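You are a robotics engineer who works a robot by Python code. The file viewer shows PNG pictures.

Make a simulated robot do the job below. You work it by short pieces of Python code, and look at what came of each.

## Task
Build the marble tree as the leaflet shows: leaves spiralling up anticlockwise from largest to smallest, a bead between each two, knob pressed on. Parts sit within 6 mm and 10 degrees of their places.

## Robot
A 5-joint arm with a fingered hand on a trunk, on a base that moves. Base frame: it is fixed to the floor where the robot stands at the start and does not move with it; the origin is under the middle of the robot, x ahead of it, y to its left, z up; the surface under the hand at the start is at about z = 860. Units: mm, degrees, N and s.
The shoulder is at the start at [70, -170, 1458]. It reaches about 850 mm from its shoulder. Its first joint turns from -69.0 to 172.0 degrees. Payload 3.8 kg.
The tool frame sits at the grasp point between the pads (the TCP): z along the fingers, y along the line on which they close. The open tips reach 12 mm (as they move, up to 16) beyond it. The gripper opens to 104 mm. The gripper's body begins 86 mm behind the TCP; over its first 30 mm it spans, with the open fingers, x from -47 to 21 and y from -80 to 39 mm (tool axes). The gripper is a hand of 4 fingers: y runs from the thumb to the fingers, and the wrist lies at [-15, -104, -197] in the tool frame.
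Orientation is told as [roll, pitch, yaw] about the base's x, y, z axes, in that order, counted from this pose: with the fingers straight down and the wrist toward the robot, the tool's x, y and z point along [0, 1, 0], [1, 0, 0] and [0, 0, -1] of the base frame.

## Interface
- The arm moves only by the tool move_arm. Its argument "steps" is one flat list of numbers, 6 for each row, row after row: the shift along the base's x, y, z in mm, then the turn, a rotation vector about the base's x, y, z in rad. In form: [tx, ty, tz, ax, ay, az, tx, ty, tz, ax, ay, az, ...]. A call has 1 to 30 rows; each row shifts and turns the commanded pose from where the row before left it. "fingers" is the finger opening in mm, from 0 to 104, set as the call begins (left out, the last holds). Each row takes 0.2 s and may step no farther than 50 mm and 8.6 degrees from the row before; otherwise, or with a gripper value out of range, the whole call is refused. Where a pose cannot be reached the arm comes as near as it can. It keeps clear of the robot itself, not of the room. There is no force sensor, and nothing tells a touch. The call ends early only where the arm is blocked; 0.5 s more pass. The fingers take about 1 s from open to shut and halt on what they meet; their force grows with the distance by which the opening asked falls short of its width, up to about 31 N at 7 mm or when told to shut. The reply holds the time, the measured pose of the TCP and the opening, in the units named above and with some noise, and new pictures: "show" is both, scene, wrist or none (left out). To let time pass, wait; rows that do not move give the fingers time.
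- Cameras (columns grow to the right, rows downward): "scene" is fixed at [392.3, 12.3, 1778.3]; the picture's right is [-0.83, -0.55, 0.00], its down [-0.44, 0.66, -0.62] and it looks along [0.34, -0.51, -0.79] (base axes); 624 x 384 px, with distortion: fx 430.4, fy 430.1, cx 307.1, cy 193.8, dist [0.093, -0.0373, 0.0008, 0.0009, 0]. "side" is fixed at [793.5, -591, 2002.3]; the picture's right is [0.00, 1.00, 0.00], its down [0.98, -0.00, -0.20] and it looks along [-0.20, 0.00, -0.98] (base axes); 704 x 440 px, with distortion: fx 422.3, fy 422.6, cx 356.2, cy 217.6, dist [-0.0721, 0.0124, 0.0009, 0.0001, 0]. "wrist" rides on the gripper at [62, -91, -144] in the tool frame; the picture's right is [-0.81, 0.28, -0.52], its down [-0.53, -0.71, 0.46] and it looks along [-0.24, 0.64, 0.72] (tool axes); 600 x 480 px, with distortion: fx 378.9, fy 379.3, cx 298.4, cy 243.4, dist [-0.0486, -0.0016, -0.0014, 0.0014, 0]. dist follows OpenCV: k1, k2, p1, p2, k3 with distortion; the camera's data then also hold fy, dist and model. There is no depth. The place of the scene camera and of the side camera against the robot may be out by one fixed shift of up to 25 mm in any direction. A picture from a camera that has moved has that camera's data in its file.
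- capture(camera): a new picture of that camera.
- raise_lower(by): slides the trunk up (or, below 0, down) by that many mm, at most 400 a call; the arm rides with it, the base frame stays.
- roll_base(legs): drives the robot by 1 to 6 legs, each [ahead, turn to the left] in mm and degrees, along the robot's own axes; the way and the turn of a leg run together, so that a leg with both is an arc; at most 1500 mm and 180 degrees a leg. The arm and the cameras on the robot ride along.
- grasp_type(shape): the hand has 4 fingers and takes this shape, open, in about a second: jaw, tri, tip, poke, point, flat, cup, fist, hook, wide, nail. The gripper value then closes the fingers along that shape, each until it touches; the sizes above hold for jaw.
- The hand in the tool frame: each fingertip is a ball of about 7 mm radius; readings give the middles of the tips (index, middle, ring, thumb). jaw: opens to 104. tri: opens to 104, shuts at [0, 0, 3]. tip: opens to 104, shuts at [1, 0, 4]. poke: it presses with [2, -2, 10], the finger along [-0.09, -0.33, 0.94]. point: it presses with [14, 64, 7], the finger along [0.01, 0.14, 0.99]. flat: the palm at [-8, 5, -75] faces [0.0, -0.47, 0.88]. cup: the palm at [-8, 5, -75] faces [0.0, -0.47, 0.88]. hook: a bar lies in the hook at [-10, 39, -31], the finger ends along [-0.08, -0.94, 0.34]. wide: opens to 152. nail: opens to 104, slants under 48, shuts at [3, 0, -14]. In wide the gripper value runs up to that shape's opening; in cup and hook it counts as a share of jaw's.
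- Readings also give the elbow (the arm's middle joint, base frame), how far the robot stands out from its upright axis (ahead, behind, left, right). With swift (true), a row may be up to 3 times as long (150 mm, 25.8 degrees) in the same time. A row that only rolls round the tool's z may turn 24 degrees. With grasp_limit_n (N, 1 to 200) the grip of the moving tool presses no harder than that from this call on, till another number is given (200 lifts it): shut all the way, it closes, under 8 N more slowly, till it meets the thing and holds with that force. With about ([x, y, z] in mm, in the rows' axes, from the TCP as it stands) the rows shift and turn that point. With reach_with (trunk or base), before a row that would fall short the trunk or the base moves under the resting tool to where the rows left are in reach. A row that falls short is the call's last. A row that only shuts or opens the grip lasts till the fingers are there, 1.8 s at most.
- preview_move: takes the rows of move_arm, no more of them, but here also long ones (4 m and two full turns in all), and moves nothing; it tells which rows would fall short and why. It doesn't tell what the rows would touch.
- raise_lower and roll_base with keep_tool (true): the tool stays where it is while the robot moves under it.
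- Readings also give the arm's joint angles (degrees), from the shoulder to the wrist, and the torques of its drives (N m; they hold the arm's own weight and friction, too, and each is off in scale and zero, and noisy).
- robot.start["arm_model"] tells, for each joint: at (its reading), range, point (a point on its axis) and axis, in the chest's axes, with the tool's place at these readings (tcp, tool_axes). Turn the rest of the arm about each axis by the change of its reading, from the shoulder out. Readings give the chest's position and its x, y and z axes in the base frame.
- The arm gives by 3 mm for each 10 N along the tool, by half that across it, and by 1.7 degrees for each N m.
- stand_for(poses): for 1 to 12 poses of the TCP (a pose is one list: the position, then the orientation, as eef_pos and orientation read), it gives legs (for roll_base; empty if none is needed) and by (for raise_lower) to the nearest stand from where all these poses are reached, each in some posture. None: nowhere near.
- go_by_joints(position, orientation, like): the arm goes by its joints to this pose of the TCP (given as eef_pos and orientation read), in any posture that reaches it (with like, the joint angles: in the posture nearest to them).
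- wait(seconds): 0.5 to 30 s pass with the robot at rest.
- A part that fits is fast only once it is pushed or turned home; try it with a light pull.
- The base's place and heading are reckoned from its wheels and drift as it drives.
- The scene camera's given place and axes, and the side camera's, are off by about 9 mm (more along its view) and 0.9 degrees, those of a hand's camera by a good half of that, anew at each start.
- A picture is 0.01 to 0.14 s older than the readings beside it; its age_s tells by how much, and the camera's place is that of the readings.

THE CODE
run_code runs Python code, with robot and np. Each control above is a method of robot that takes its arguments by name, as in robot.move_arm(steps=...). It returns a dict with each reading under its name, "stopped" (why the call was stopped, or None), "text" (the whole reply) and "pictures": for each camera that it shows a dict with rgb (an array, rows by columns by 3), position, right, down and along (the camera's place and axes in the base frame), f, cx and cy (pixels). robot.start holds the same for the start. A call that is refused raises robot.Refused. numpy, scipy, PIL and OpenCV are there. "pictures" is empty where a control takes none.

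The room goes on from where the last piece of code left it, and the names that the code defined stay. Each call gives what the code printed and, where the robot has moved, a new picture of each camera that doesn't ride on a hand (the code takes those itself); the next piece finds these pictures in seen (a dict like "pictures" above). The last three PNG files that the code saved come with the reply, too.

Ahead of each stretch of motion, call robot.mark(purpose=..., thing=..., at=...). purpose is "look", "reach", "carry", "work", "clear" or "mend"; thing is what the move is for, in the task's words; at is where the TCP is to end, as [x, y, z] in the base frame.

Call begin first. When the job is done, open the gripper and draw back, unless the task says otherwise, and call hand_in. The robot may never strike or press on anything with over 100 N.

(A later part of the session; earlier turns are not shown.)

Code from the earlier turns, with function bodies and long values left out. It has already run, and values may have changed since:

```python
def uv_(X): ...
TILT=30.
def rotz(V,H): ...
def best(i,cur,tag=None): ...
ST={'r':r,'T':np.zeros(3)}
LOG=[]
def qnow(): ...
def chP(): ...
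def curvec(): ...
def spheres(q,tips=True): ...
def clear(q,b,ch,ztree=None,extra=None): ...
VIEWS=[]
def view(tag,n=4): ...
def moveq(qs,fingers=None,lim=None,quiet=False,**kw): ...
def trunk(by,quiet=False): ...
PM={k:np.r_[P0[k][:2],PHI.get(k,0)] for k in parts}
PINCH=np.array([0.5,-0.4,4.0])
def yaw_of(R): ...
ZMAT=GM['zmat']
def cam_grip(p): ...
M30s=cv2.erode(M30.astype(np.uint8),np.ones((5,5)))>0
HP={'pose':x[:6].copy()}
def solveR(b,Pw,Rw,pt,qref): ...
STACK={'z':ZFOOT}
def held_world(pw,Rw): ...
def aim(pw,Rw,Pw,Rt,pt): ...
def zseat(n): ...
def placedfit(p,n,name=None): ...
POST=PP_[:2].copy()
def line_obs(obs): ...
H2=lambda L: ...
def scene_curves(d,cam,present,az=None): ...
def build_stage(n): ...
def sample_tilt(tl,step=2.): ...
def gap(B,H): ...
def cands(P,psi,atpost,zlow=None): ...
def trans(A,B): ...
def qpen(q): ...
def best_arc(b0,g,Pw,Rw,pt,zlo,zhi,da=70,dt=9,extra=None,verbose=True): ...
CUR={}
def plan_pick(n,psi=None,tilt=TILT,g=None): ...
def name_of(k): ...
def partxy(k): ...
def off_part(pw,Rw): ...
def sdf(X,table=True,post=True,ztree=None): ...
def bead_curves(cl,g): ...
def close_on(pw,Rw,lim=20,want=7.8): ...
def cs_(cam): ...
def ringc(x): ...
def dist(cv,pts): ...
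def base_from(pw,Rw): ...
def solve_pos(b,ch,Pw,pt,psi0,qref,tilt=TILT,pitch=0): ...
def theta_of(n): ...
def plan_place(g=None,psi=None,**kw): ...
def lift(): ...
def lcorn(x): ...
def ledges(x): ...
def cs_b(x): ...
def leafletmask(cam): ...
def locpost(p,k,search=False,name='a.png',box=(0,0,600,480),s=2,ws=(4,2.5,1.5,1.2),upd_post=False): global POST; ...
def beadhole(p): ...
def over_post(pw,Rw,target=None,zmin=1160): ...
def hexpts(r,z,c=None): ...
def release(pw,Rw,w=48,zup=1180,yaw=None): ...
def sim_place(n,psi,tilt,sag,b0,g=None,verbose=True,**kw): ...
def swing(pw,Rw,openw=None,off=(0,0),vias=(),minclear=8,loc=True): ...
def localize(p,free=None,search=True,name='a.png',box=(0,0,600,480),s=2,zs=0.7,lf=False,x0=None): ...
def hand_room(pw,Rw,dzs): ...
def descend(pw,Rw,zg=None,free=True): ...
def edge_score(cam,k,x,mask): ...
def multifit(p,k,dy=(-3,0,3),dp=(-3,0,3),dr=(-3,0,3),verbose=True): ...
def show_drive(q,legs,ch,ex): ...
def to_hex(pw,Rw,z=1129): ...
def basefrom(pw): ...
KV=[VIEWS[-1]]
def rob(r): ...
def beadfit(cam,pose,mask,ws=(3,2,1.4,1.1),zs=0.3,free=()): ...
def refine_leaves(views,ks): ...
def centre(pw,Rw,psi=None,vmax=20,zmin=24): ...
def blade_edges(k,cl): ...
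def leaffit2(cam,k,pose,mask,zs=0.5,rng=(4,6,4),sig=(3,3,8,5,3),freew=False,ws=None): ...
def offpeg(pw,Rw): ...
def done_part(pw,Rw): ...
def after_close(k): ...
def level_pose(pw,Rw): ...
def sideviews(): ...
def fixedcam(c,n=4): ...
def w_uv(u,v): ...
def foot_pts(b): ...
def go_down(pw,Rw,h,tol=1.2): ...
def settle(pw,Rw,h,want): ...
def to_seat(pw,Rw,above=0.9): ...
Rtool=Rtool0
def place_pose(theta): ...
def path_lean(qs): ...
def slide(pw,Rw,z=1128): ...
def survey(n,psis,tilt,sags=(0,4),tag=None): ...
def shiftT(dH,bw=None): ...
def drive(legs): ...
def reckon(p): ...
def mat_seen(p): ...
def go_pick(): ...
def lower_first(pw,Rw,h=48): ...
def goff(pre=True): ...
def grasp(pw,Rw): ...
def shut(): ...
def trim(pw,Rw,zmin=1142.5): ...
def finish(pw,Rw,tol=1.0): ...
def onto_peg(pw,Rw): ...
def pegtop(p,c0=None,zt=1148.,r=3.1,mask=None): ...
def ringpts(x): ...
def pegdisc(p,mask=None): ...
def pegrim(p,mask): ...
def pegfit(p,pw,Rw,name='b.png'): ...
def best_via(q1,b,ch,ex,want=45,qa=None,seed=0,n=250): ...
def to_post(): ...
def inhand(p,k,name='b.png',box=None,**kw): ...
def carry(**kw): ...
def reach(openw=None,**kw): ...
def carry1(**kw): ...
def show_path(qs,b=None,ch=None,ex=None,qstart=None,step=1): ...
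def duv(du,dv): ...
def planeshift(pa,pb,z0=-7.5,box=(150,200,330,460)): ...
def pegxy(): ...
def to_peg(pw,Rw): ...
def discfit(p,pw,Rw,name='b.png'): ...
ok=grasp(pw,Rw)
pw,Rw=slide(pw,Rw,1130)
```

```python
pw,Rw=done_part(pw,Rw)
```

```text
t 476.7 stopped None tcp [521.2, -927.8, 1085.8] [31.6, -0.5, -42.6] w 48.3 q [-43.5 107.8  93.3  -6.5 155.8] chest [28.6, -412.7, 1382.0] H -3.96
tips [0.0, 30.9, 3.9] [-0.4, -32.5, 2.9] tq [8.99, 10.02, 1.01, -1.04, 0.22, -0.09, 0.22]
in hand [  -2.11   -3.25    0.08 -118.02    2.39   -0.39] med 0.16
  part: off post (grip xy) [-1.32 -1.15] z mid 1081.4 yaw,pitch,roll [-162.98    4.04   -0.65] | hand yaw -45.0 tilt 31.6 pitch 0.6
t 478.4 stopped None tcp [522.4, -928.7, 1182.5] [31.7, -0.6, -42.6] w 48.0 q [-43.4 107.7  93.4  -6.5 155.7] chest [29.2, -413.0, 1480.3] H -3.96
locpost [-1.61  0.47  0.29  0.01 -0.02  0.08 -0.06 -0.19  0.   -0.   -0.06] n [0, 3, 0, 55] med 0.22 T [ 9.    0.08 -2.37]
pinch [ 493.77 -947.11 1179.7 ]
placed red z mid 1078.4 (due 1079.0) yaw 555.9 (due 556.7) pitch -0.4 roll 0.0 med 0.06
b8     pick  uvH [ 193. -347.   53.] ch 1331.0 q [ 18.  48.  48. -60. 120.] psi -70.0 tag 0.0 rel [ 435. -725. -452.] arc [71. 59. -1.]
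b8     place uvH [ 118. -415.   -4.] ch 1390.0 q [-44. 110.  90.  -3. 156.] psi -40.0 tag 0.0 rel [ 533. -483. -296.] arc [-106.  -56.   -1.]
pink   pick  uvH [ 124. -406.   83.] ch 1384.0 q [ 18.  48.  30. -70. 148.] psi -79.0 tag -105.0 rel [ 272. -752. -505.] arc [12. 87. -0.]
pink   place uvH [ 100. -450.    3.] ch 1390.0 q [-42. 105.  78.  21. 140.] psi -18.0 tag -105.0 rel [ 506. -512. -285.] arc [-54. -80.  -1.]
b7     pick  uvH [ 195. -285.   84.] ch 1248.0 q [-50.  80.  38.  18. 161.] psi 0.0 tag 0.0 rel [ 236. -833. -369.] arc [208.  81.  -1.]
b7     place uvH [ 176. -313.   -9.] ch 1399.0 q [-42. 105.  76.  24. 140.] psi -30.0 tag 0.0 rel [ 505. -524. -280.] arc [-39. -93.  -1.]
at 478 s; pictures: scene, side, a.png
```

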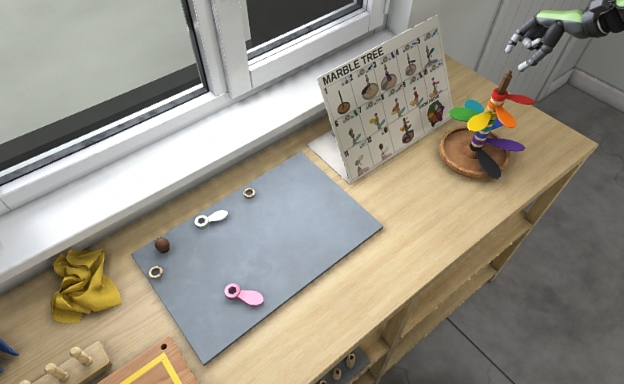

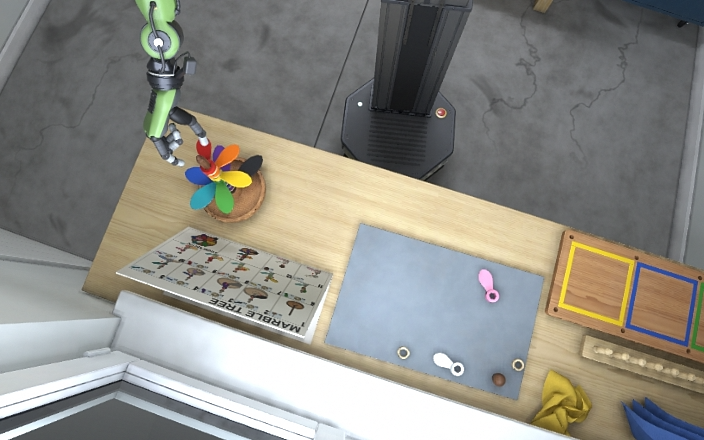

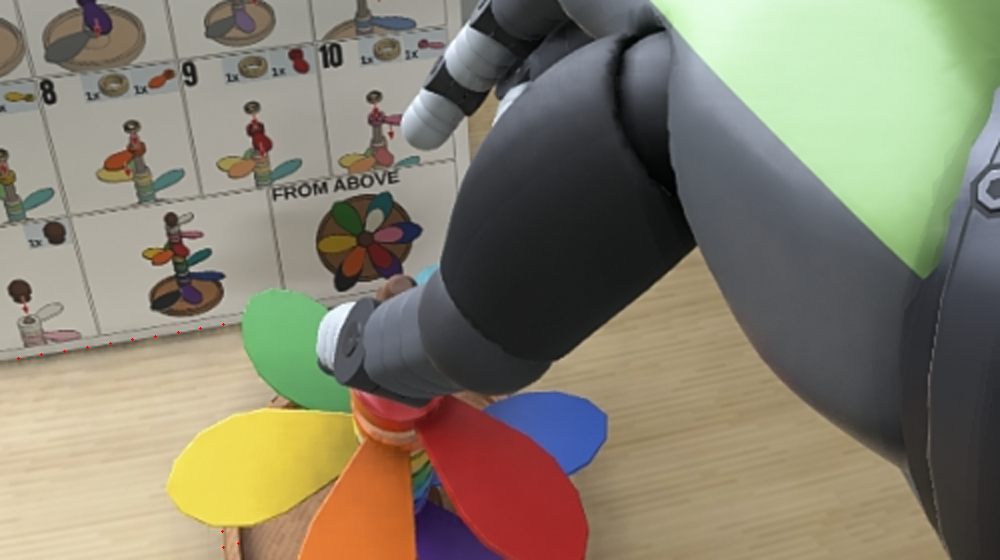

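```python
g=best(30,curvec()); print(uv_(np.r_[PM['b8'][:2],0]))
for psi in (-95,-85,-78,-70,-60):
    plan_pick(15,psi,TILT,g); o=CUR['arc']
    if o is None: continue
    X,rr=spheres(o[4]); X=rotz(X,o[3][2])+np.r_[o[3][:2],0]; low=ZMAT+7-o[5]
    print('    room',[(round(float((sdf(X+[0,0,low+d],table=False)-rr).min())),int((sdf(X+[0,0,low+d],table=False)-rr).argmin())) for d in (0,20,40,60,100,150)],'chest low',round(low))
```

```text
[[1025.04 -192.48    0.  ]]
arc 71 67.9 (resid -1) cost 4.8 q [ 25.  53.  32. -73. 136.] z -425 [-450 -397] dq 6.2 gap 46
b8 psi -95 tag 0.0 drive clear 31 swing clear 45 fingers 38.5 hover z 1055
    room [(55, 1), (50, 0), (43, 17), (42, 17), (42, 17), (60, 17)] chest low 1303
arc 62 64.5 (resid -1) cost 4.2 q [ 23.  51.  40. -69. 130.] z -427 [-448 -403] dq 5.7 gap 49
b8 psi -85 tag 0.0 drive clear 31 swing clear 59 fingers 40.9 hover z 1053
    room [(46, 1), (43, 0), (38, 17), (36, 17), (36, 17), (56, 17)] chest low 1305
arc 62 61.1 (resid -1) cost 3.7 q [ 21.  50.  46. -67. 124.] z -425 [-445 -399] dq 5.2 gap 48
b8 psi -78 tag 0.0 drive clear 31 swing clear 67 fingers 43.3 hover z 1056
    room [(40, 1), (38, 0), (35, 17), (33, 17), (33, 17), (53, 17)] chest low 1302
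arc 62 58.9 (resid -1) cost 3.2 q [ 20.  48.  47. -60. 118.] z -441 [-459 -419] dq 4.8 gap 47
b8 psi -70 tag 0.0 drive clear 31 swing clear 60 fingers 46.1 hover z 1039
    room [(33, 1), (31, 1), (30, 0), (29, 17), (29, 17), (51, 17)] chest low 1318
arc 62 58.9 (resid -1) cost 3.0 q [ 22.  46.  35. -42. 111.] z -489 [-500 -475] dq 5.0 gap 47
b8 psi -60 tag 0.0 drive clear 31 swing clear 25 fingers 49.9 hover z 991
    room [(24, 1), (22, 1), (22, 1), (22, 1), (25, 17), (48, 17)] chest low 1366
at 478 s; pictures: none, as the robot has not moved
```

```python
plan_pick(15,-76,TILT,g)
pw,Rw=go_pick(); KV.append(VIEWS[-1])
b=basefrom(pw); q,z=solveR(b,partxy('b8')+goff(),Rtool(-76,TILT),PINCH,CUR['arc'][4])
for ch in (ZMAT+55-z,ZMAT+100-z,chP()[2]):
    print('chest',ch,'lowering clear',min(clear(qnow(),b,c,STACK['z']+2) for c in np.linspace(ch,chP()[2],6)))
    vs=best_via(q,b,ch,None,n=400); show_path(vs+[q],b,ch,step=3)
```

```text
arc 62 60.0 (resid -1) cost 3.6 q [ 21.  49.  48. -67. 122.] z -421 [-443 -395] dq 5.1 gap 47
b8 psi -76 tag 0.0 drive clear 31 swing clear 70 fingers 44.1 hover z 1059
t 481.6 stopped None tcp [771.1, -203.4, 1183.6] [31.8, -0.6, 18.8] w 48.0 q [-43.4 107.7  93.3  -6.5 155.7] chest [81.4, -387.5, 1479.3] H 57.27
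loc [ 2.53  5.18 -0.11 -0.1   0.02  0.34  0.    0.    0.  ] n 182 med 0.18 T [17.17  1.89 -3.07] pinch [ 775.   -240.16 1179.32] yaw 15.6 tilt 31.6 pitch 0.6
seen 170 base [  77.71 -389.42   54.2 ] planned [  75.22 -390.04   53.68]
chest 1357.9538422292621 lowering clear 161.39451169088488
plain: clear -5 len 599 lean 28 | via [array([-45., 114.,  99.,  -0., 152.])] clear 47 len 840 lean 34
[-44. 109.  94.  -6. 155.] tcp [ 801.   -2. 1060.] min 161 18 lean 1
[-43. 113.  98.  -1. 145.] tcp [ 749.   11. 1068.] min 168 18 lean 4
[-32. 107.  93.  -8. 137.] tcp [ 843.   28. 1142.] min 232 18 lean 19
[-22.  98.  86. -17. 133.] tcp [ 945.    1. 1199.] min 213 9 lean 30
[-12.  87.  77. -28. 129.] tcp [1038.  -67. 1216.] min 125 17 lean 34
[ -2.  76.  68. -39. 127.] tcp [1094. -145. 1172.] min 69 17 lean 31
[  8.  64.  59. -50. 125.] tcp [1098. -199. 1074.] min 68 17 lean 20
[ 17.  53.  50. -62. 124.] tcp [1050. -203.  964.] min 3 17 lean 5
least 3
chest 1402.9538422292621 lowering clear 206.39451169088488
plain: clear 15 len 599 lean 28 | via [array([-19.,  62.,  81., -42., 130.])] clear 37 len 332 lean 10
[-43. 105.  93.  -8. 154.] tcp [ 821.  -13. 1101.] min 201 18 lean 2
[-36.  85.  91. -21. 143.] tcp [ 883.  -86. 1051.] min 148 18 lean 8
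[-24.  66.  84. -36. 133.] tcp [ 929. -147.  995.] min 91 18 lean 10
[ -7.  55.  72. -51. 127.] tcp [ 975. -172.  971.] min 67 18 lean 9
[ 13.  50.  54. -62. 123.] tcp [1013. -189.  965.] min 39 17 lean 3
least 31
chest 1479.3 lowering clear 282.7406694616225
plain: clear 67 len 599 lean 28 | via [array([-36.,  80.,  91., -23., 145.])] clear 65 len 335 lean 11
[-43. 105.  93.  -8. 155.] tcp [ 819.  -14. 1176.] min 276 18 lean 2
[-38.  85.  92. -20. 147.] tcp [ 868.  -89. 1117.] min 216 18 lean 7
[-26.  68.  86. -35. 138.] tcp [ 926. -143. 1079.] min 151 17 lean 10
[-10.  56.  73. -48. 131.] tcp [ 978. -180. 1048.] min 93 17 lean 9
[ 12.  50.  54. -61. 125.] tcp [1014. -193. 1040.] min 65 17 lean 3
least 65
at 482 s; pictures: scene, side, a.png
```

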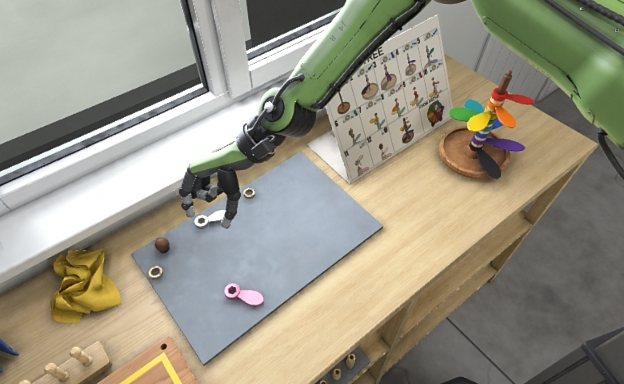

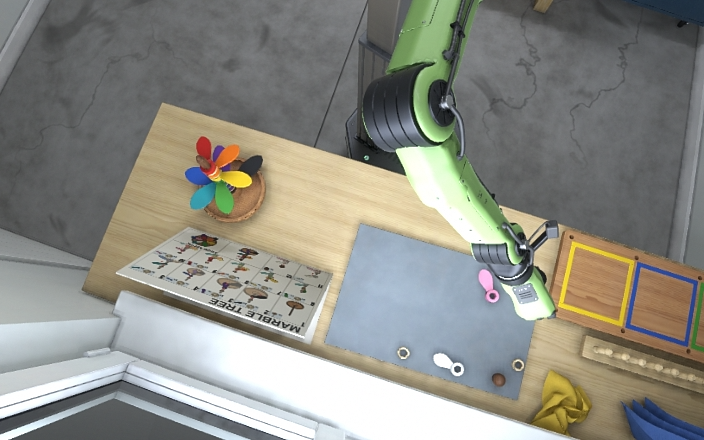

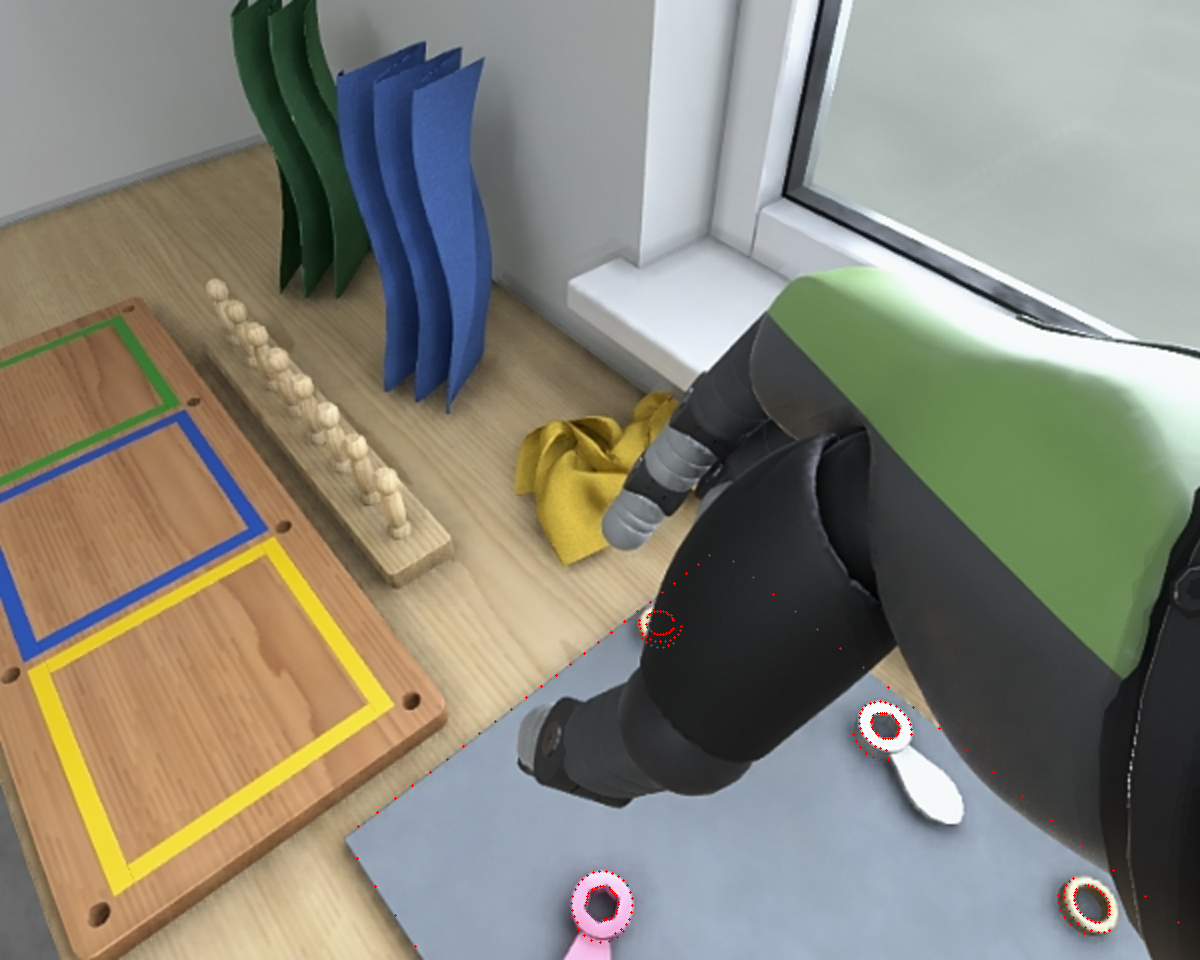

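```python
pw,Rw=swing(pw,Rw,openw=44,off=goff(),vias=vs); KV.append(VIEWS[-1])
room=hand_room(pw,Rw,[0,-50,-100,-140]); print(room)
if min(room)>20:
    trunk(ZMAT+42-(pw+Rw@PINCH)[2]); p=view('b8 lowered',8); pw,Rw=localize(p,search=False,name='a.png',zs=0.5); off_part(pw,Rw)
```

```text
to [ 20.28  49.17  46.65 -65.2  123.15] hover z 1047 clear 65
t 485.0 stopped None tcp [930.9, -437.6, 1049.3] [29.7, 0.4, -73.0] w 45.1 q [ 20.9  49.   45.4 -64.4 122.7] chest [81.5, -385.7, 1482.3] H 57.23
loc [-0.87 -2.88 -0.09  0.01  0.01  0.67  0.    0.    0.  ] n 38 med 0.29 T [ 10.62 -11.69  -2.39] pinch [ 924.11 -487.39 1046.08] yaw -75.3 tilt 29.7 pitch -0.3
  pinch off part (grip xy) [ 3.54 -0.79] above mat 175.7
[66.1, 34.5, 30.1, 33.3]
t 487.1 stopped None tcp [930.3, -438.0, 917.8] [29.8, 0.2, -72.8] w 45.1 q [ 20.7  49.   45.8 -64.6 122.8] chest [81.2, -386.0, 1349.5] H 57.23
loc [-1.18  1.97  0.03 -0.   -0.02 -0.93  0.    0.    0.  ] n 20 med 0.24 T [17.25  4.94 -3.32] pinch [ 922.77 -484.98  914.36] yaw -76.1 tilt 29.9 pitch -0.1
  pinch off part (grip xy) [ 0.89 -1.47] above mat 44.0
at 487 s; pictures: scene, side, b.png, a.png
```

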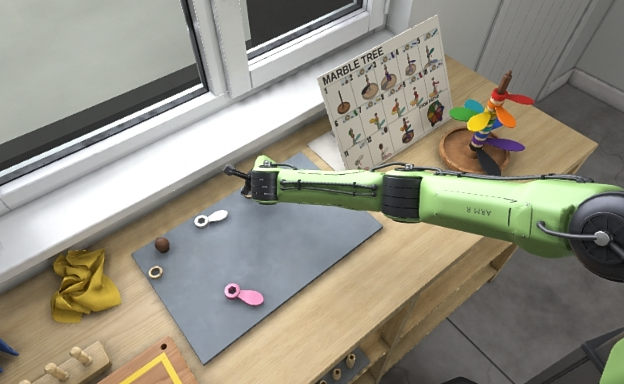

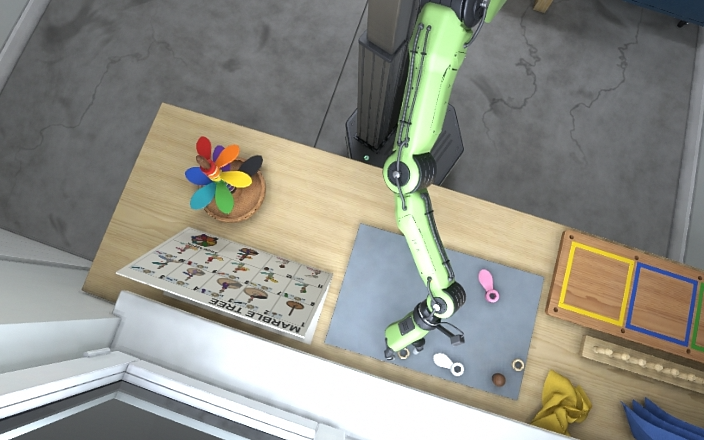

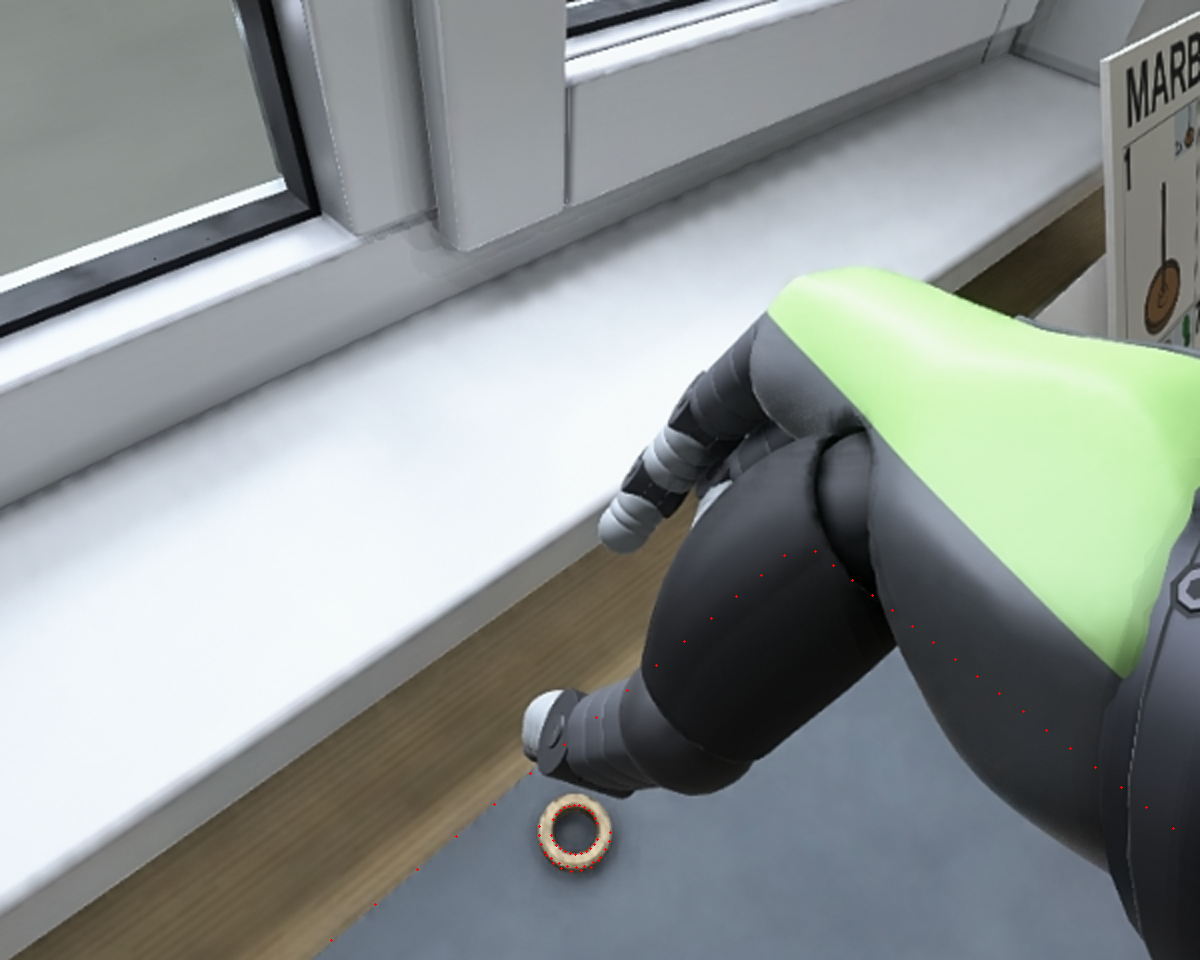

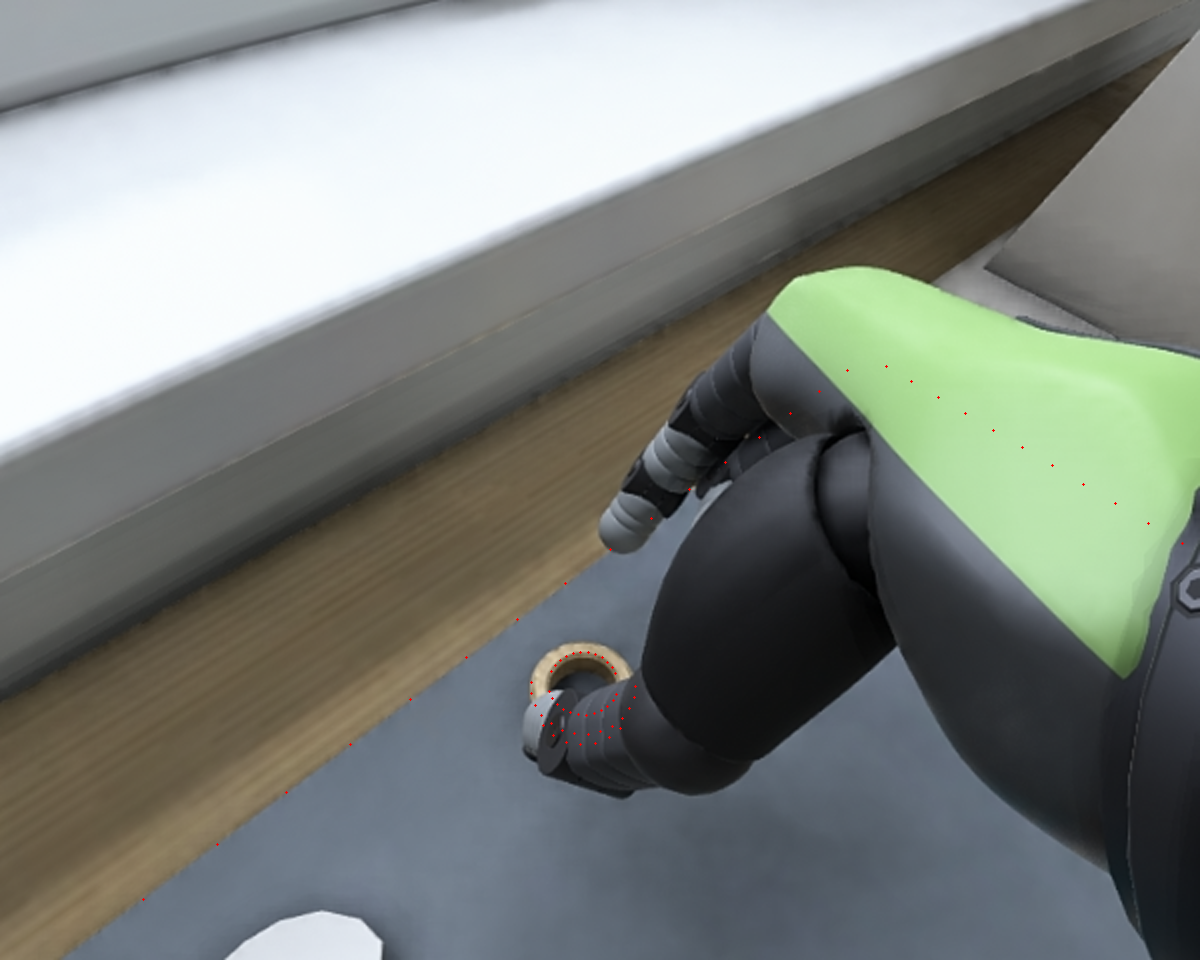

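```python
pw,Rw=go_down(pw,Rw,7.5)
cg=cam_grip(VIEWS[-1]); x,mm,X=beadfit(cg,np.array([-1.5,0,-2,0,0,0.]),M30s,zs=10); print(x,mm,ST['r']['fingertips'],ST['r']['joint torques'])
```

```text
centre [ 20.82  49.25  46.21 -65.03 122.66] 918.5071805944779
t 487.6 stopped None tcp [931.7, -437.6, 921.2] [29.8, 0.1, -72.8] w 45.1 q [ 20.9  49.2  46.1 -65.1 122.5] chest [81.4, -386.0, 1349.4] H 57.23
loc [ 0.18  0.02  0.04 -0.   -0.01 -0.09  0.    0.    0.  ] n 18 med 0.19 T [18.18  6.32 -3.41] pinch [ 924.   -484.86  917.5 ] yaw -76.2 tilt 29.8 pitch -0.0
  pinch off part (grip xy) [ 1.07 -0.24] above mat 47.1
t 488.7 stopped None tcp [932.4, -437.0, 881.7] [29.9, -0.1, -72.9] w 45.2 q [ 21.   49.3  46.1 -65.2 122.5] chest [80.9, -386.9, 1308.2] H 57.23
dtq [-0.78 -0.59  0.32  0.1   0.09]
loc [-0.24 -1.6   0.02 -0.    0.    0.26 -0.66  0.21  0.  ] n 39 med 0.17 T [15.68  0.57 -3.14] pinch [ 924.79 -486.32  877.83] yaw -76.1 tilt 29.9 pitch 0.0
  pinch off part (grip xy) [3.04 0.76] above mat 7.5
[-2.83 -0.68 -1.75  0.    0.64 -0.39] 0.14739084950918077 [[-0.2, 28.6, 3.7], [-8.9, -4.0, -46.9], [-24.7, -6.7, -55.2], [-0.4, -29.8, 2.5]] [8.41, 13.57, 1.0, 4.78, 0.24, 0.38, 0.25]
at 489 s; pictures: scene, side, a.png
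```

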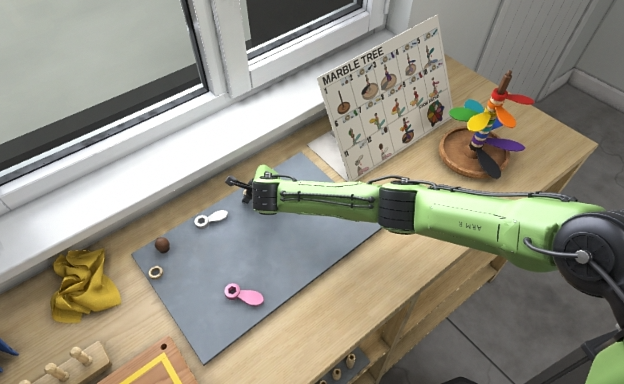

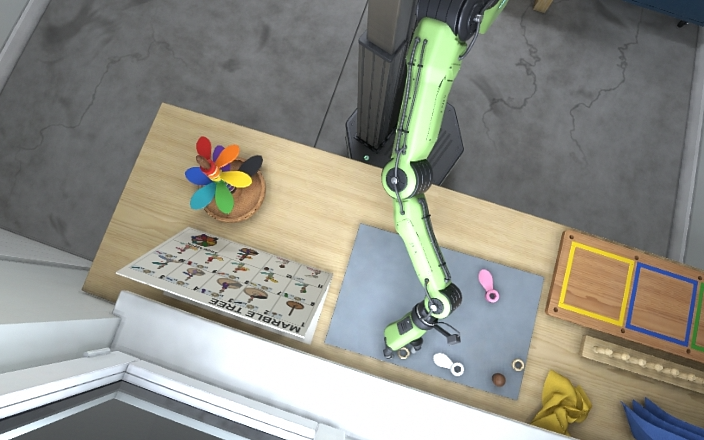

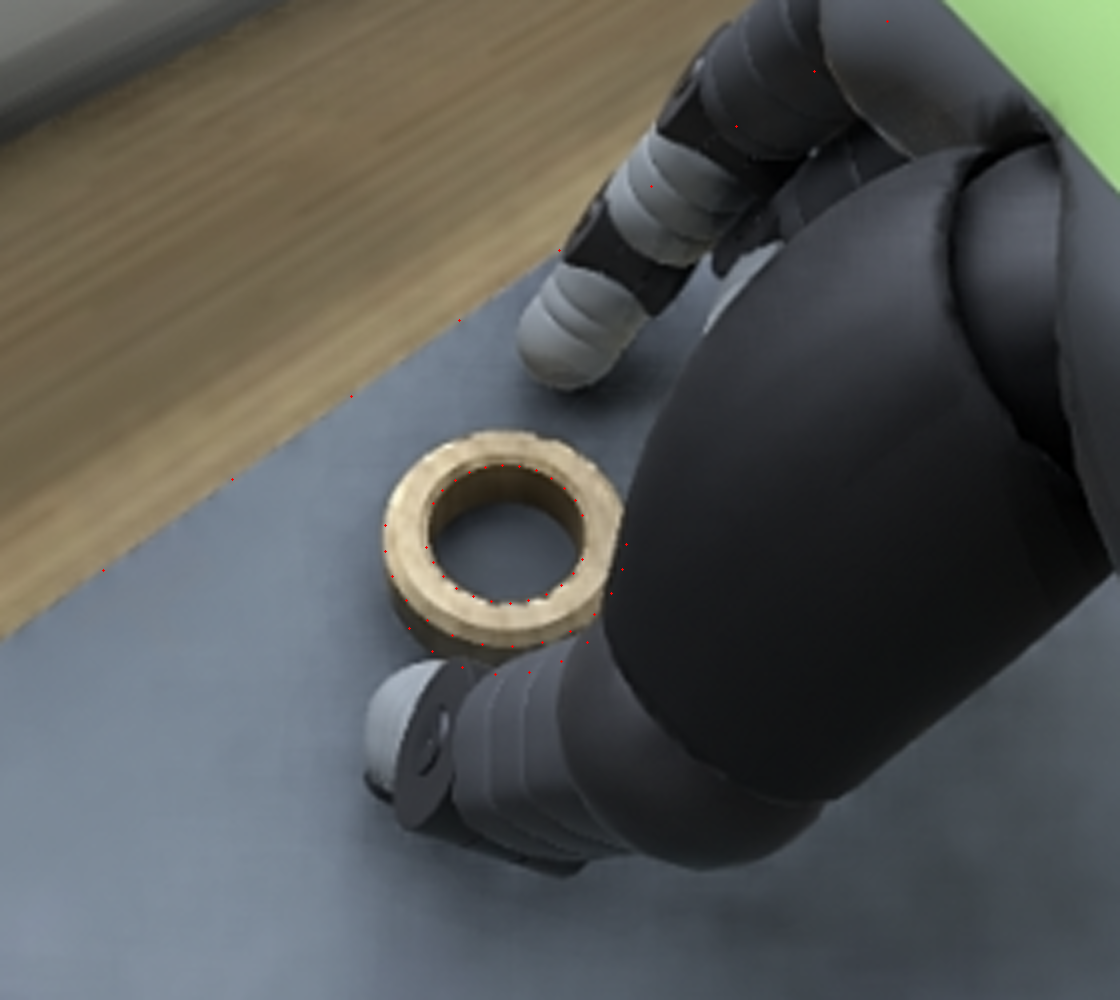

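```python
print(LOG[-2]['fingertips'],LOG[-1]['fingertips'])
shut()
```

```text
[[-0.2, 28.6, 3.7], [-8.9, -4.0, -46.9], [-24.7, -6.7, -55.2], [-0.4, -29.8, 2.5]] [[-0.2, 28.6, 3.7], [-8.9, -4.0, -46.9], [-24.7, -6.7, -55.2], [-0.4, -29.8, 2.5]]
t 490.2 stopped None tcp [932.3, -436.5, 882.0] [30.0, 0.0, -72.9] w 27.4 q [ 21.1  49.2  46.1 -65.1 122.5] chest [80.5, -386.9, 1308.2] H 57.23
tips [1.0, 20.0, 4.3] [0.6, -21.0, 2.7] tq [8.2, 13.13, 1.07, 3.99, 0.23, 0.2, 0.18]
loc [ 0.03 -0.01  0.    0.   -0.   -0.06  0.    0.    0.  ] n 8 med 0.1 T [16.19  1.44 -3.2 ] pinch [ 924.72 -485.58  877.97] yaw -76.1 tilt 30.0 pitch -0.1
expected [-2.   -0.88 -2.12 -0.   -0.07  0.05]
in hand [-0.09 -0.28 -2.08 -0.   -0.36 -1.2 ] med 0.16
arc -97 -57.8 (resid -3) cost 2.5 q [-45. 110.  90.  -2. 156.] z -296 [-313 -279] dq 3.8 gap 56
place yaw -40.0 tilt 30.0 pitch 0.0 chest 1480 swing clear 60 lean 29 drive clear 21
clear at seat 14.0 chest low 1389
at 490 s; pictures: scene, side, b.png
```

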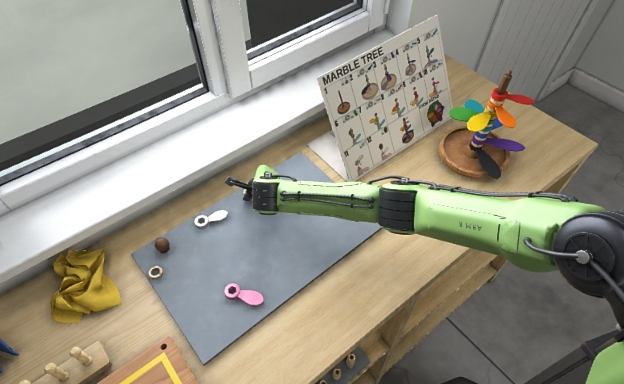

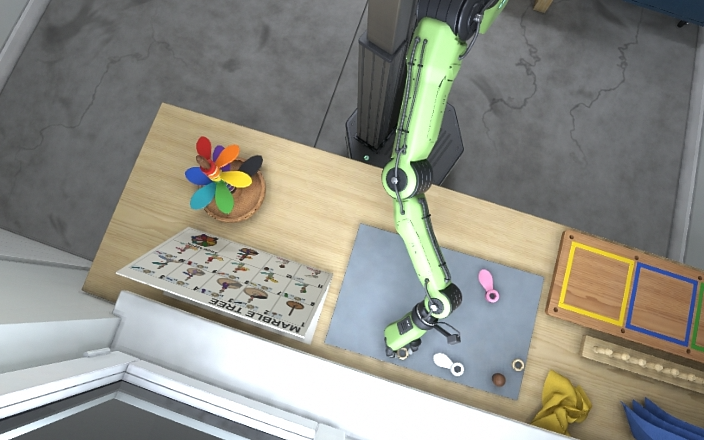

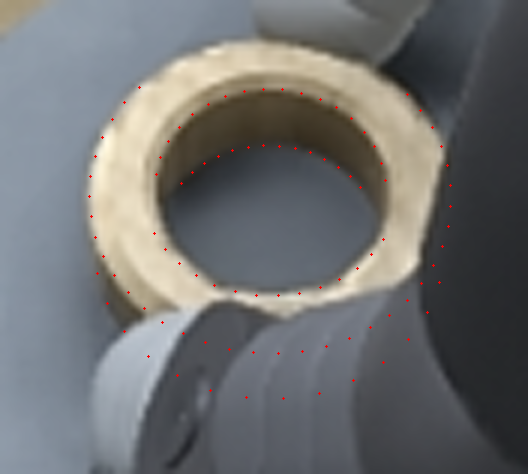

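```python
HP['pose'][2]=-1.7; HP['pose'][0]-=0.2
ok=carry1()
```

```text
arc -97 -57.8 (resid -3) cost 2.5 q [-45. 110.  90.  -2. 156.] z -296 [-312 -278] dq 3.8 gap 56
place yaw -40.0 tilt 30.0 pitch 0.0 chest 1480 swing clear 60 lean 29 drive clear 21
clear at seat 14.0 chest low 1389
t 492.8 stopped None tcp [930.8, -437.2, 1051.3] [30.3, 0.0, -73.0] w 27.8 q [ 20.3  49.3  46.8 -65.2 123.2] chest [82.2, -384.6, 1479.3] H 57.23
[0.2, 20.6, 3.5] [0.8, -20.6, 2.7]
in hand [ 0.16 -0.65 -1.7  -0.   -0.09 -1.15] med 0.19
arc -100 -57.8 (resid -4) cost 2.5 q [-45. 110.  90.  -2. 156.] z -295 [-312 -277] dq 3.8 gap 55
place yaw -40.0 tilt 30.0 pitch 0.0 chest 1479 swing clear 61 lean 29 drive clear 21
clear at seat 13.0 chest low 1388
arrive z 1184
plain: clear 61 len 616 lean 29 | via [array([-37.,  84.,  90., -19., 146.])] clear 67 len 325 lean 12
[ 18.  50.  49. -64. 124.] tcp [1022. -194. 1050.] min 68 17 lean 1
[ 12.  50.  54. -61. 125.] tcp [1017. -192. 1046.] min 68 17 lean 4
[  4.  52.  61. -56. 127.] tcp [1009. -188. 1047.] min 73 17 lean 7
[ -3.  54.  67. -52. 129.] tcp [ 997. -182. 1052.] min 83 17 lean 9
[ -9.  57.  73. -47. 132.] tcp [ 984. -173. 1061.] min 98 17 lean 11
[-15.  61.  78. -43. 134.] tcp [ 968. -162. 1070.] min 115 17 lean 12
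[-21.  65.  82. -38. 136.] tcp [ 949. -149. 1080.] min 135 17 lean 12
[-26.  69.  85. -33. 139.] tcp [ 929. -134. 1090.] min 156 17 lean 11
[-31.  74.  88. -28. 141.] tcp [ 908. -119. 1100.] min 178 17 lean 10
[-35.  80.  90. -23. 144.] tcp [ 889. -104. 1110.] min 199 17 lean 9
[-39.  87.  90. -17. 147.] tcp [ 873.  -86. 1123.] min 215 29 lean 7
[-41.  94.  90. -11. 151.] tcp [ 860.  -61. 1144.] min 236 29 lean 5
[-43. 102.  90.  -6. 153.] tcp [ 843.  -32. 1166.] min 258 29 lean 3
[-44. 108.  90.  -3. 155.] tcp [ 829.  -10. 1183.] min 275 29 lean 1
[-45. 110.  90.  -2. 156.] tcp [ 822.   -1. 1189.] min 281 29 lean 0
least 68
[(281, 29), (279, 11), (264, 11), (218, 10), (172, 10), (138, 9), (125, 0), (129, 17), (142, 17), (108, 29), (82, 29), (53, 29), (21, 29)] gap [ 47.  52.  60.  70.  84. 100. 119. 118. 120. 124. 130. 139. 150.]
at 493 s; pictures: scene, side, b.png
```

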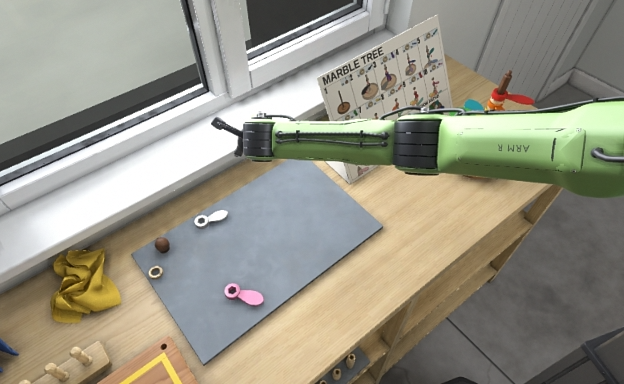

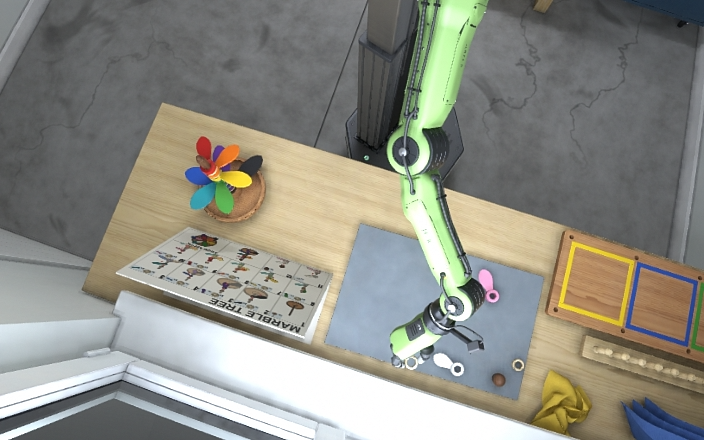

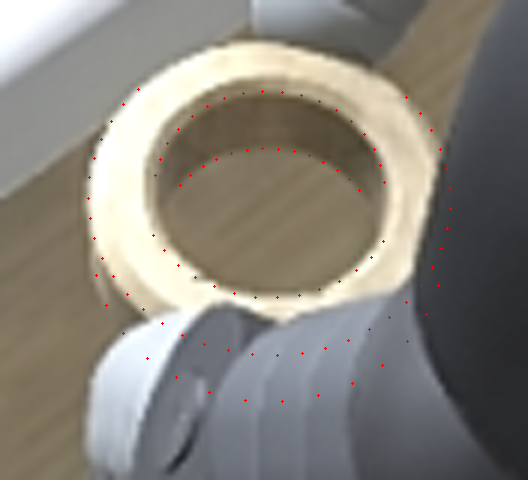

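```python
pw,Rw=to_post()
tg=POST+rotz(np.array([-0.8,-0.9]),yaw_of(Rw)); c,R=held_world(pw,Rw)
if np.linalg.norm(c[:2]-tg)>1.0: pw,Rw=over_post(pw,Rw,tg)
c,R=held_world(pw,Rw); assert np.linalg.norm(c[:2]-tg)<2.2
trunk(1147-c[2]); p=view('b8 peg',12); inhand(p,'b8',name=None); pw,Rw=locpost(p,'b8',name=None); discfit(p,pw,Rw); print(offpeg(pw,Rw),ST['r']['fingertips'])
```

```text
t 496.2 stopped None tcp [781.9, -199.9, 1189.0] [30.0, 0.2, 21.0] w 27.9 q [-44.6 110.8  89.4  -1.5 156.5] chest [81.8, -384.7, 1478.8] H 57.23
t 499.2 stopped None tcp [522.8, -932.7, 1189.8] [30.0, 0.0, -37.5] w 28.1 q [-44.5 110.7  89.5  -1.6 156.5] chest [-2.5, -433.2, 1479.0] H -1.21
in hand [ 0.91 -0.28 -1.7  -0.    0.98 -1.47] med 0.23
locpost [-3.18 -3.65  0.36 -0.05 -0.   -0.3  -0.61 -0.22 -0.01 -0.03  0.05] n [4, 8, 0, 60] med 0.28 T [11.04  0.91 -2.5 ]
  part: off post (grip xy) [ 3.81 -1.65] z mid 1185.2 yaw,pitch,roll [-40.02   0.95  -1.47] | hand yaw -40.0 tilt 30.0 pitch 0.0
base [ -10.37 -431.77   -3.72] planned [  -9.99 -427.89   -3.74]
aim [-44.51 110.15  90.48  -2.59 155.94] 1180.9374032651706
t 499.9 stopped None tcp [518.5, -927.7, 1184.9] [30.1, 0.1, -37.4] w 28.1 q [-44.5 110.1  90.6  -2.6 155.8] chest [-3.0, -433.4, 1479.0] H -1.18
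in hand [ 0.91 -0.3  -1.7  -0.    1.12 -1.08] med 0.19
locpost [ 0.52 -1.44  0.79  0.01 -0.04  0.04 -0.42 -0.28 -0.   -0.11 -0.06] n [1, 9, 0, 59] med 0.22 T [11.35 -0.56 -2.46]
  part: off post (grip xy) [-0.5  -1.22] z mid 1181.0 yaw,pitch,roll [-39.86   1.13  -0.99] | hand yaw -39.9 tilt 30.1 pitch -0.0
t 501.0 stopped None tcp [519.3, -928.0, 1152.2] [30.1, 0.0, -37.4] w 28.1 q [-44.4 110.2  90.6  -2.6 155.9] chest [-3.4, -432.6, 1443.7] H -1.19
in hand [ 0.92 -0.3  -1.69 -0.    1.04 -0.7 ] med 0.17
locpost [-1.41  0.65  0.48  0.01 -0.03 -0.04 -0.12 -0.26  0.    0.04 -0.13] n [0, 9, 0, 56] med 0.25 T [10.73  0.68 -2.5 ]
  part: off post (grip xy) [-1.22 -0.5 ] z mid 1147.3 yaw,pitch,roll [-39.88   0.94  -0.6 ] | hand yaw -39.9 tilt 30.1 pitch 0.1
  off disc [-0.57  0.38] 21
[-0.67  0.28] [[-0.5, 19.6, 4.9], [-9.1, -5.0, -53.1], [-24.1, -6.2, -61.5], [1.2, -19.5, 3.0]]
at 501 s; pictures: scene, side, a.png, b.png
```

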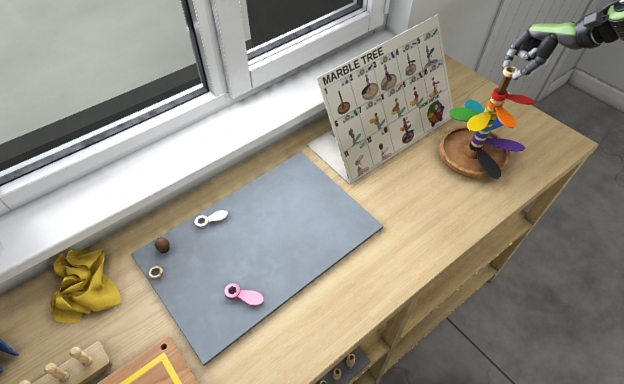

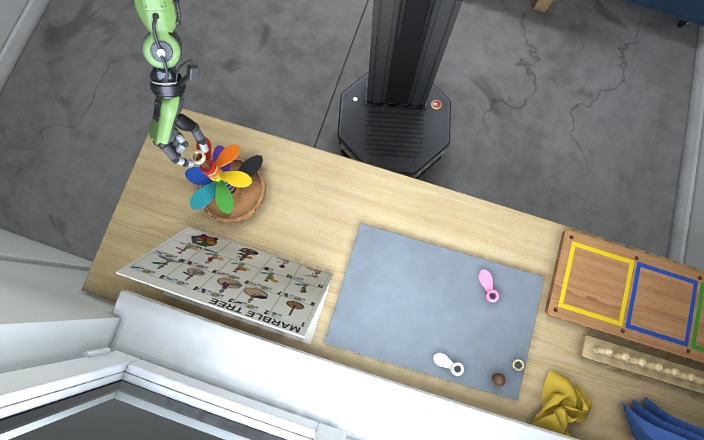

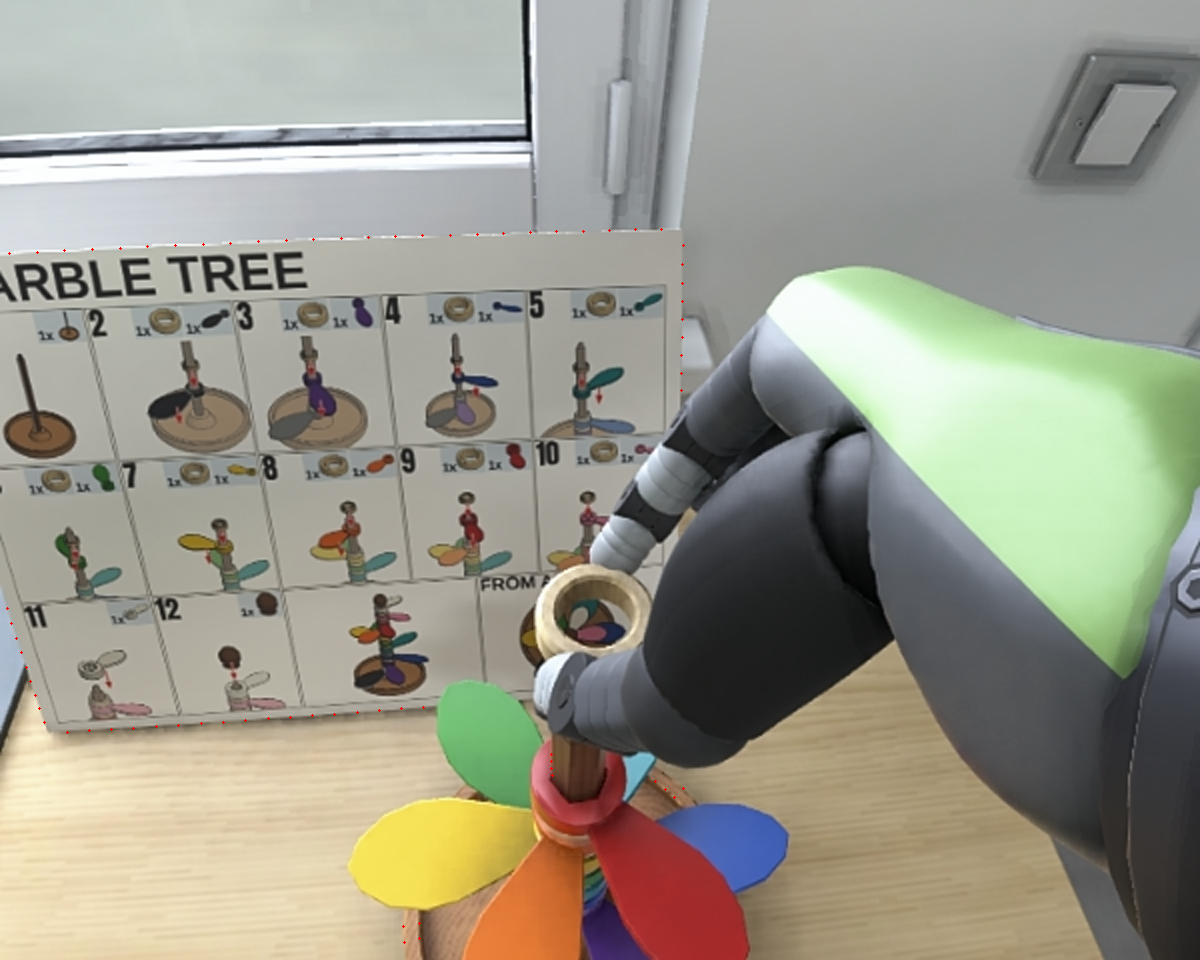

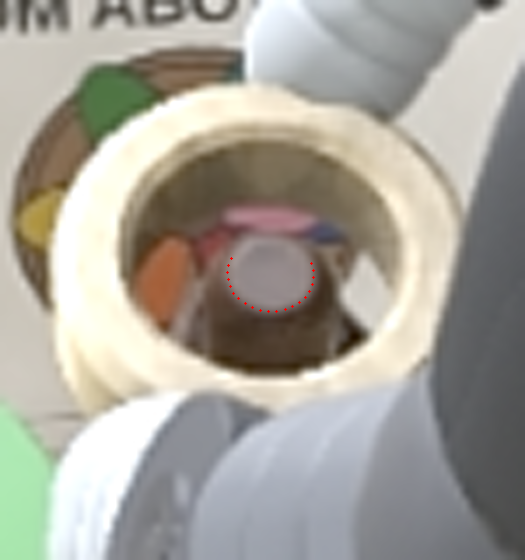

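```python
Rt,pt=level_pose(pw,Rw); c,R=held_world(pw,Rw); tg=c[:2]+rotz(np.array([0.4,-0.15]),yaw_of(Rw))
q,z=aim(pw,Rw,tg,Rw,pt); print(q-qnow(),z); assert 1144<z<1151
moveq([q],vmax=15,nmin=1)
p=view('b8 trimmed',12); inhand(p,'b8',name=None); pw,Rw=locpost(p,'b8',name=None); discfit(p,pw,Rw); e=offpeg(pw,Rw); print(e)
if -0.55<e[0]<0.8 and abs(e[1])<0.6: pw,Rw=slide(pw,Rw,1128)
```

```text
[-0.    0.04 -0.09  0.07  0.02] 1147.4225616977901
t 501.5 stopped None tcp [519.8, -928.7, 1151.5] [30.2, 0.0, -37.4] w 28.1 q [-44.3 110.1  90.4  -2.4 155.8] chest [-3.4, -433.1, 1443.7] H -1.19
in hand [ 0.92 -0.29 -1.69 -0.    0.9  -0.88] med 0.17
locpost [-0.26  0.03  0.71  0.02 -0.05  0.01  0.02 -0.21  0.   -0.03 -0.03] n [0, 9, 0, 55] med 0.23 T [10.21  0.79 -2.49]
  part: off post (grip xy) [-1.   -1.44] z mid 1147.2 yaw,pitch,roll [-39.9    0.81  -0.69] | hand yaw -39.9 tilt 30.2 pitch 0.1
  off disc [-0.18 -0.72] 21
[-0.28 -0.82]
at 502 s; pictures: scene, side, b.png
```

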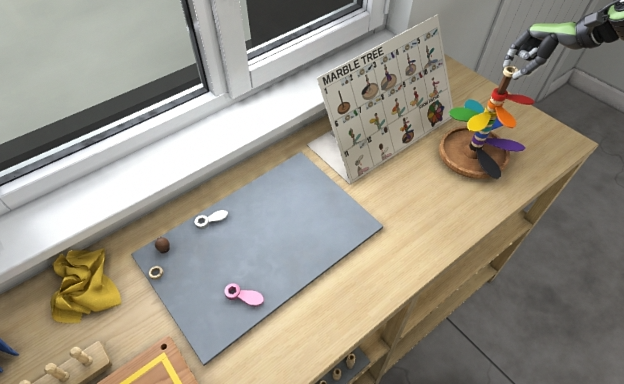

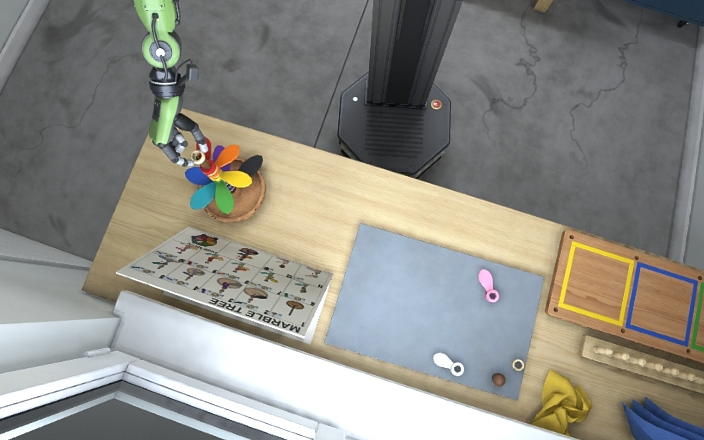

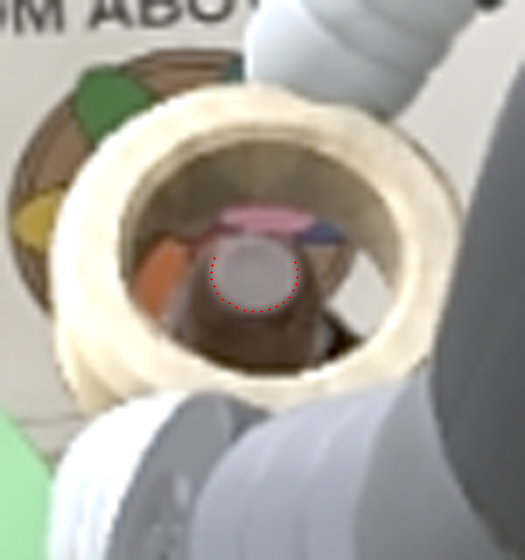

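```python
pw,Rw=slide(pw,Rw,1128)
```

```text
t 502.5 stopped None tcp [519.4, -928.9, 1133.6] [30.0, 0.0, -37.5] w 28.1 q [-44.5 110.2  90.4  -2.5 155.9] chest [-3.0, -432.9, 1425.5] H -1.18
in hand [ 0.33 -0.17 -0.44 -0.    2.1  -0.58] med 0.22
  shift in hand [-0.58  0.13  1.25 -0.    1.19  0.3 ]
locpost [-0.54 -0.09  0.21  0.02 -0.02 -0.01 -0.08 -0.08  0.    0.06 -0.09] n [0, 10, 0, 51] med 0.28 T [ 9.91  0.87 -2.5 ]
  part: off post (grip xy) [-1.81 -1.53] z mid 1130.1 yaw,pitch,roll [-39.97   2.04  -0.53] | hand yaw -40.0 tilt 30.1 pitch 0.1
  tq [ 9.58  9.55 -1.18 -0.15  0.15]
t 503.7 stopped None tcp [520.7, -928.6, 1096.9] [30.1, -0.1, -37.3] w 28.1 q [-44.4 110.3  90.4  -2.4 156. ] chest [-3.7, -432.1, 1388.3] H -1.19
in hand [-0.57 -0.65  0.51 -0.    2.35  0.74] med 0.28
  shift in hand [-0.91 -0.48  0.94 -0.    0.26  1.32] due mid 1093.0
locpost [ 0.05 -0.86  0.29 -0.06 -0.   -0.09 -0.29 -0.19 -0.01  0.07  0.01] n [1, 16, 0, 52] med 0.24 T [11.77  0.96 -2.59]
  part: off post (grip xy) [-2.44 -1.05] z mid 1094.6 yaw,pitch,roll [-39.95   2.25   0.82] | hand yaw -40.0 tilt 30.1 pitch 0.1
  tq [ 9.73  9.69 -1.16 -0.22  0.16]
at 504 s; pictures: scene, side, b.png, a.png
```

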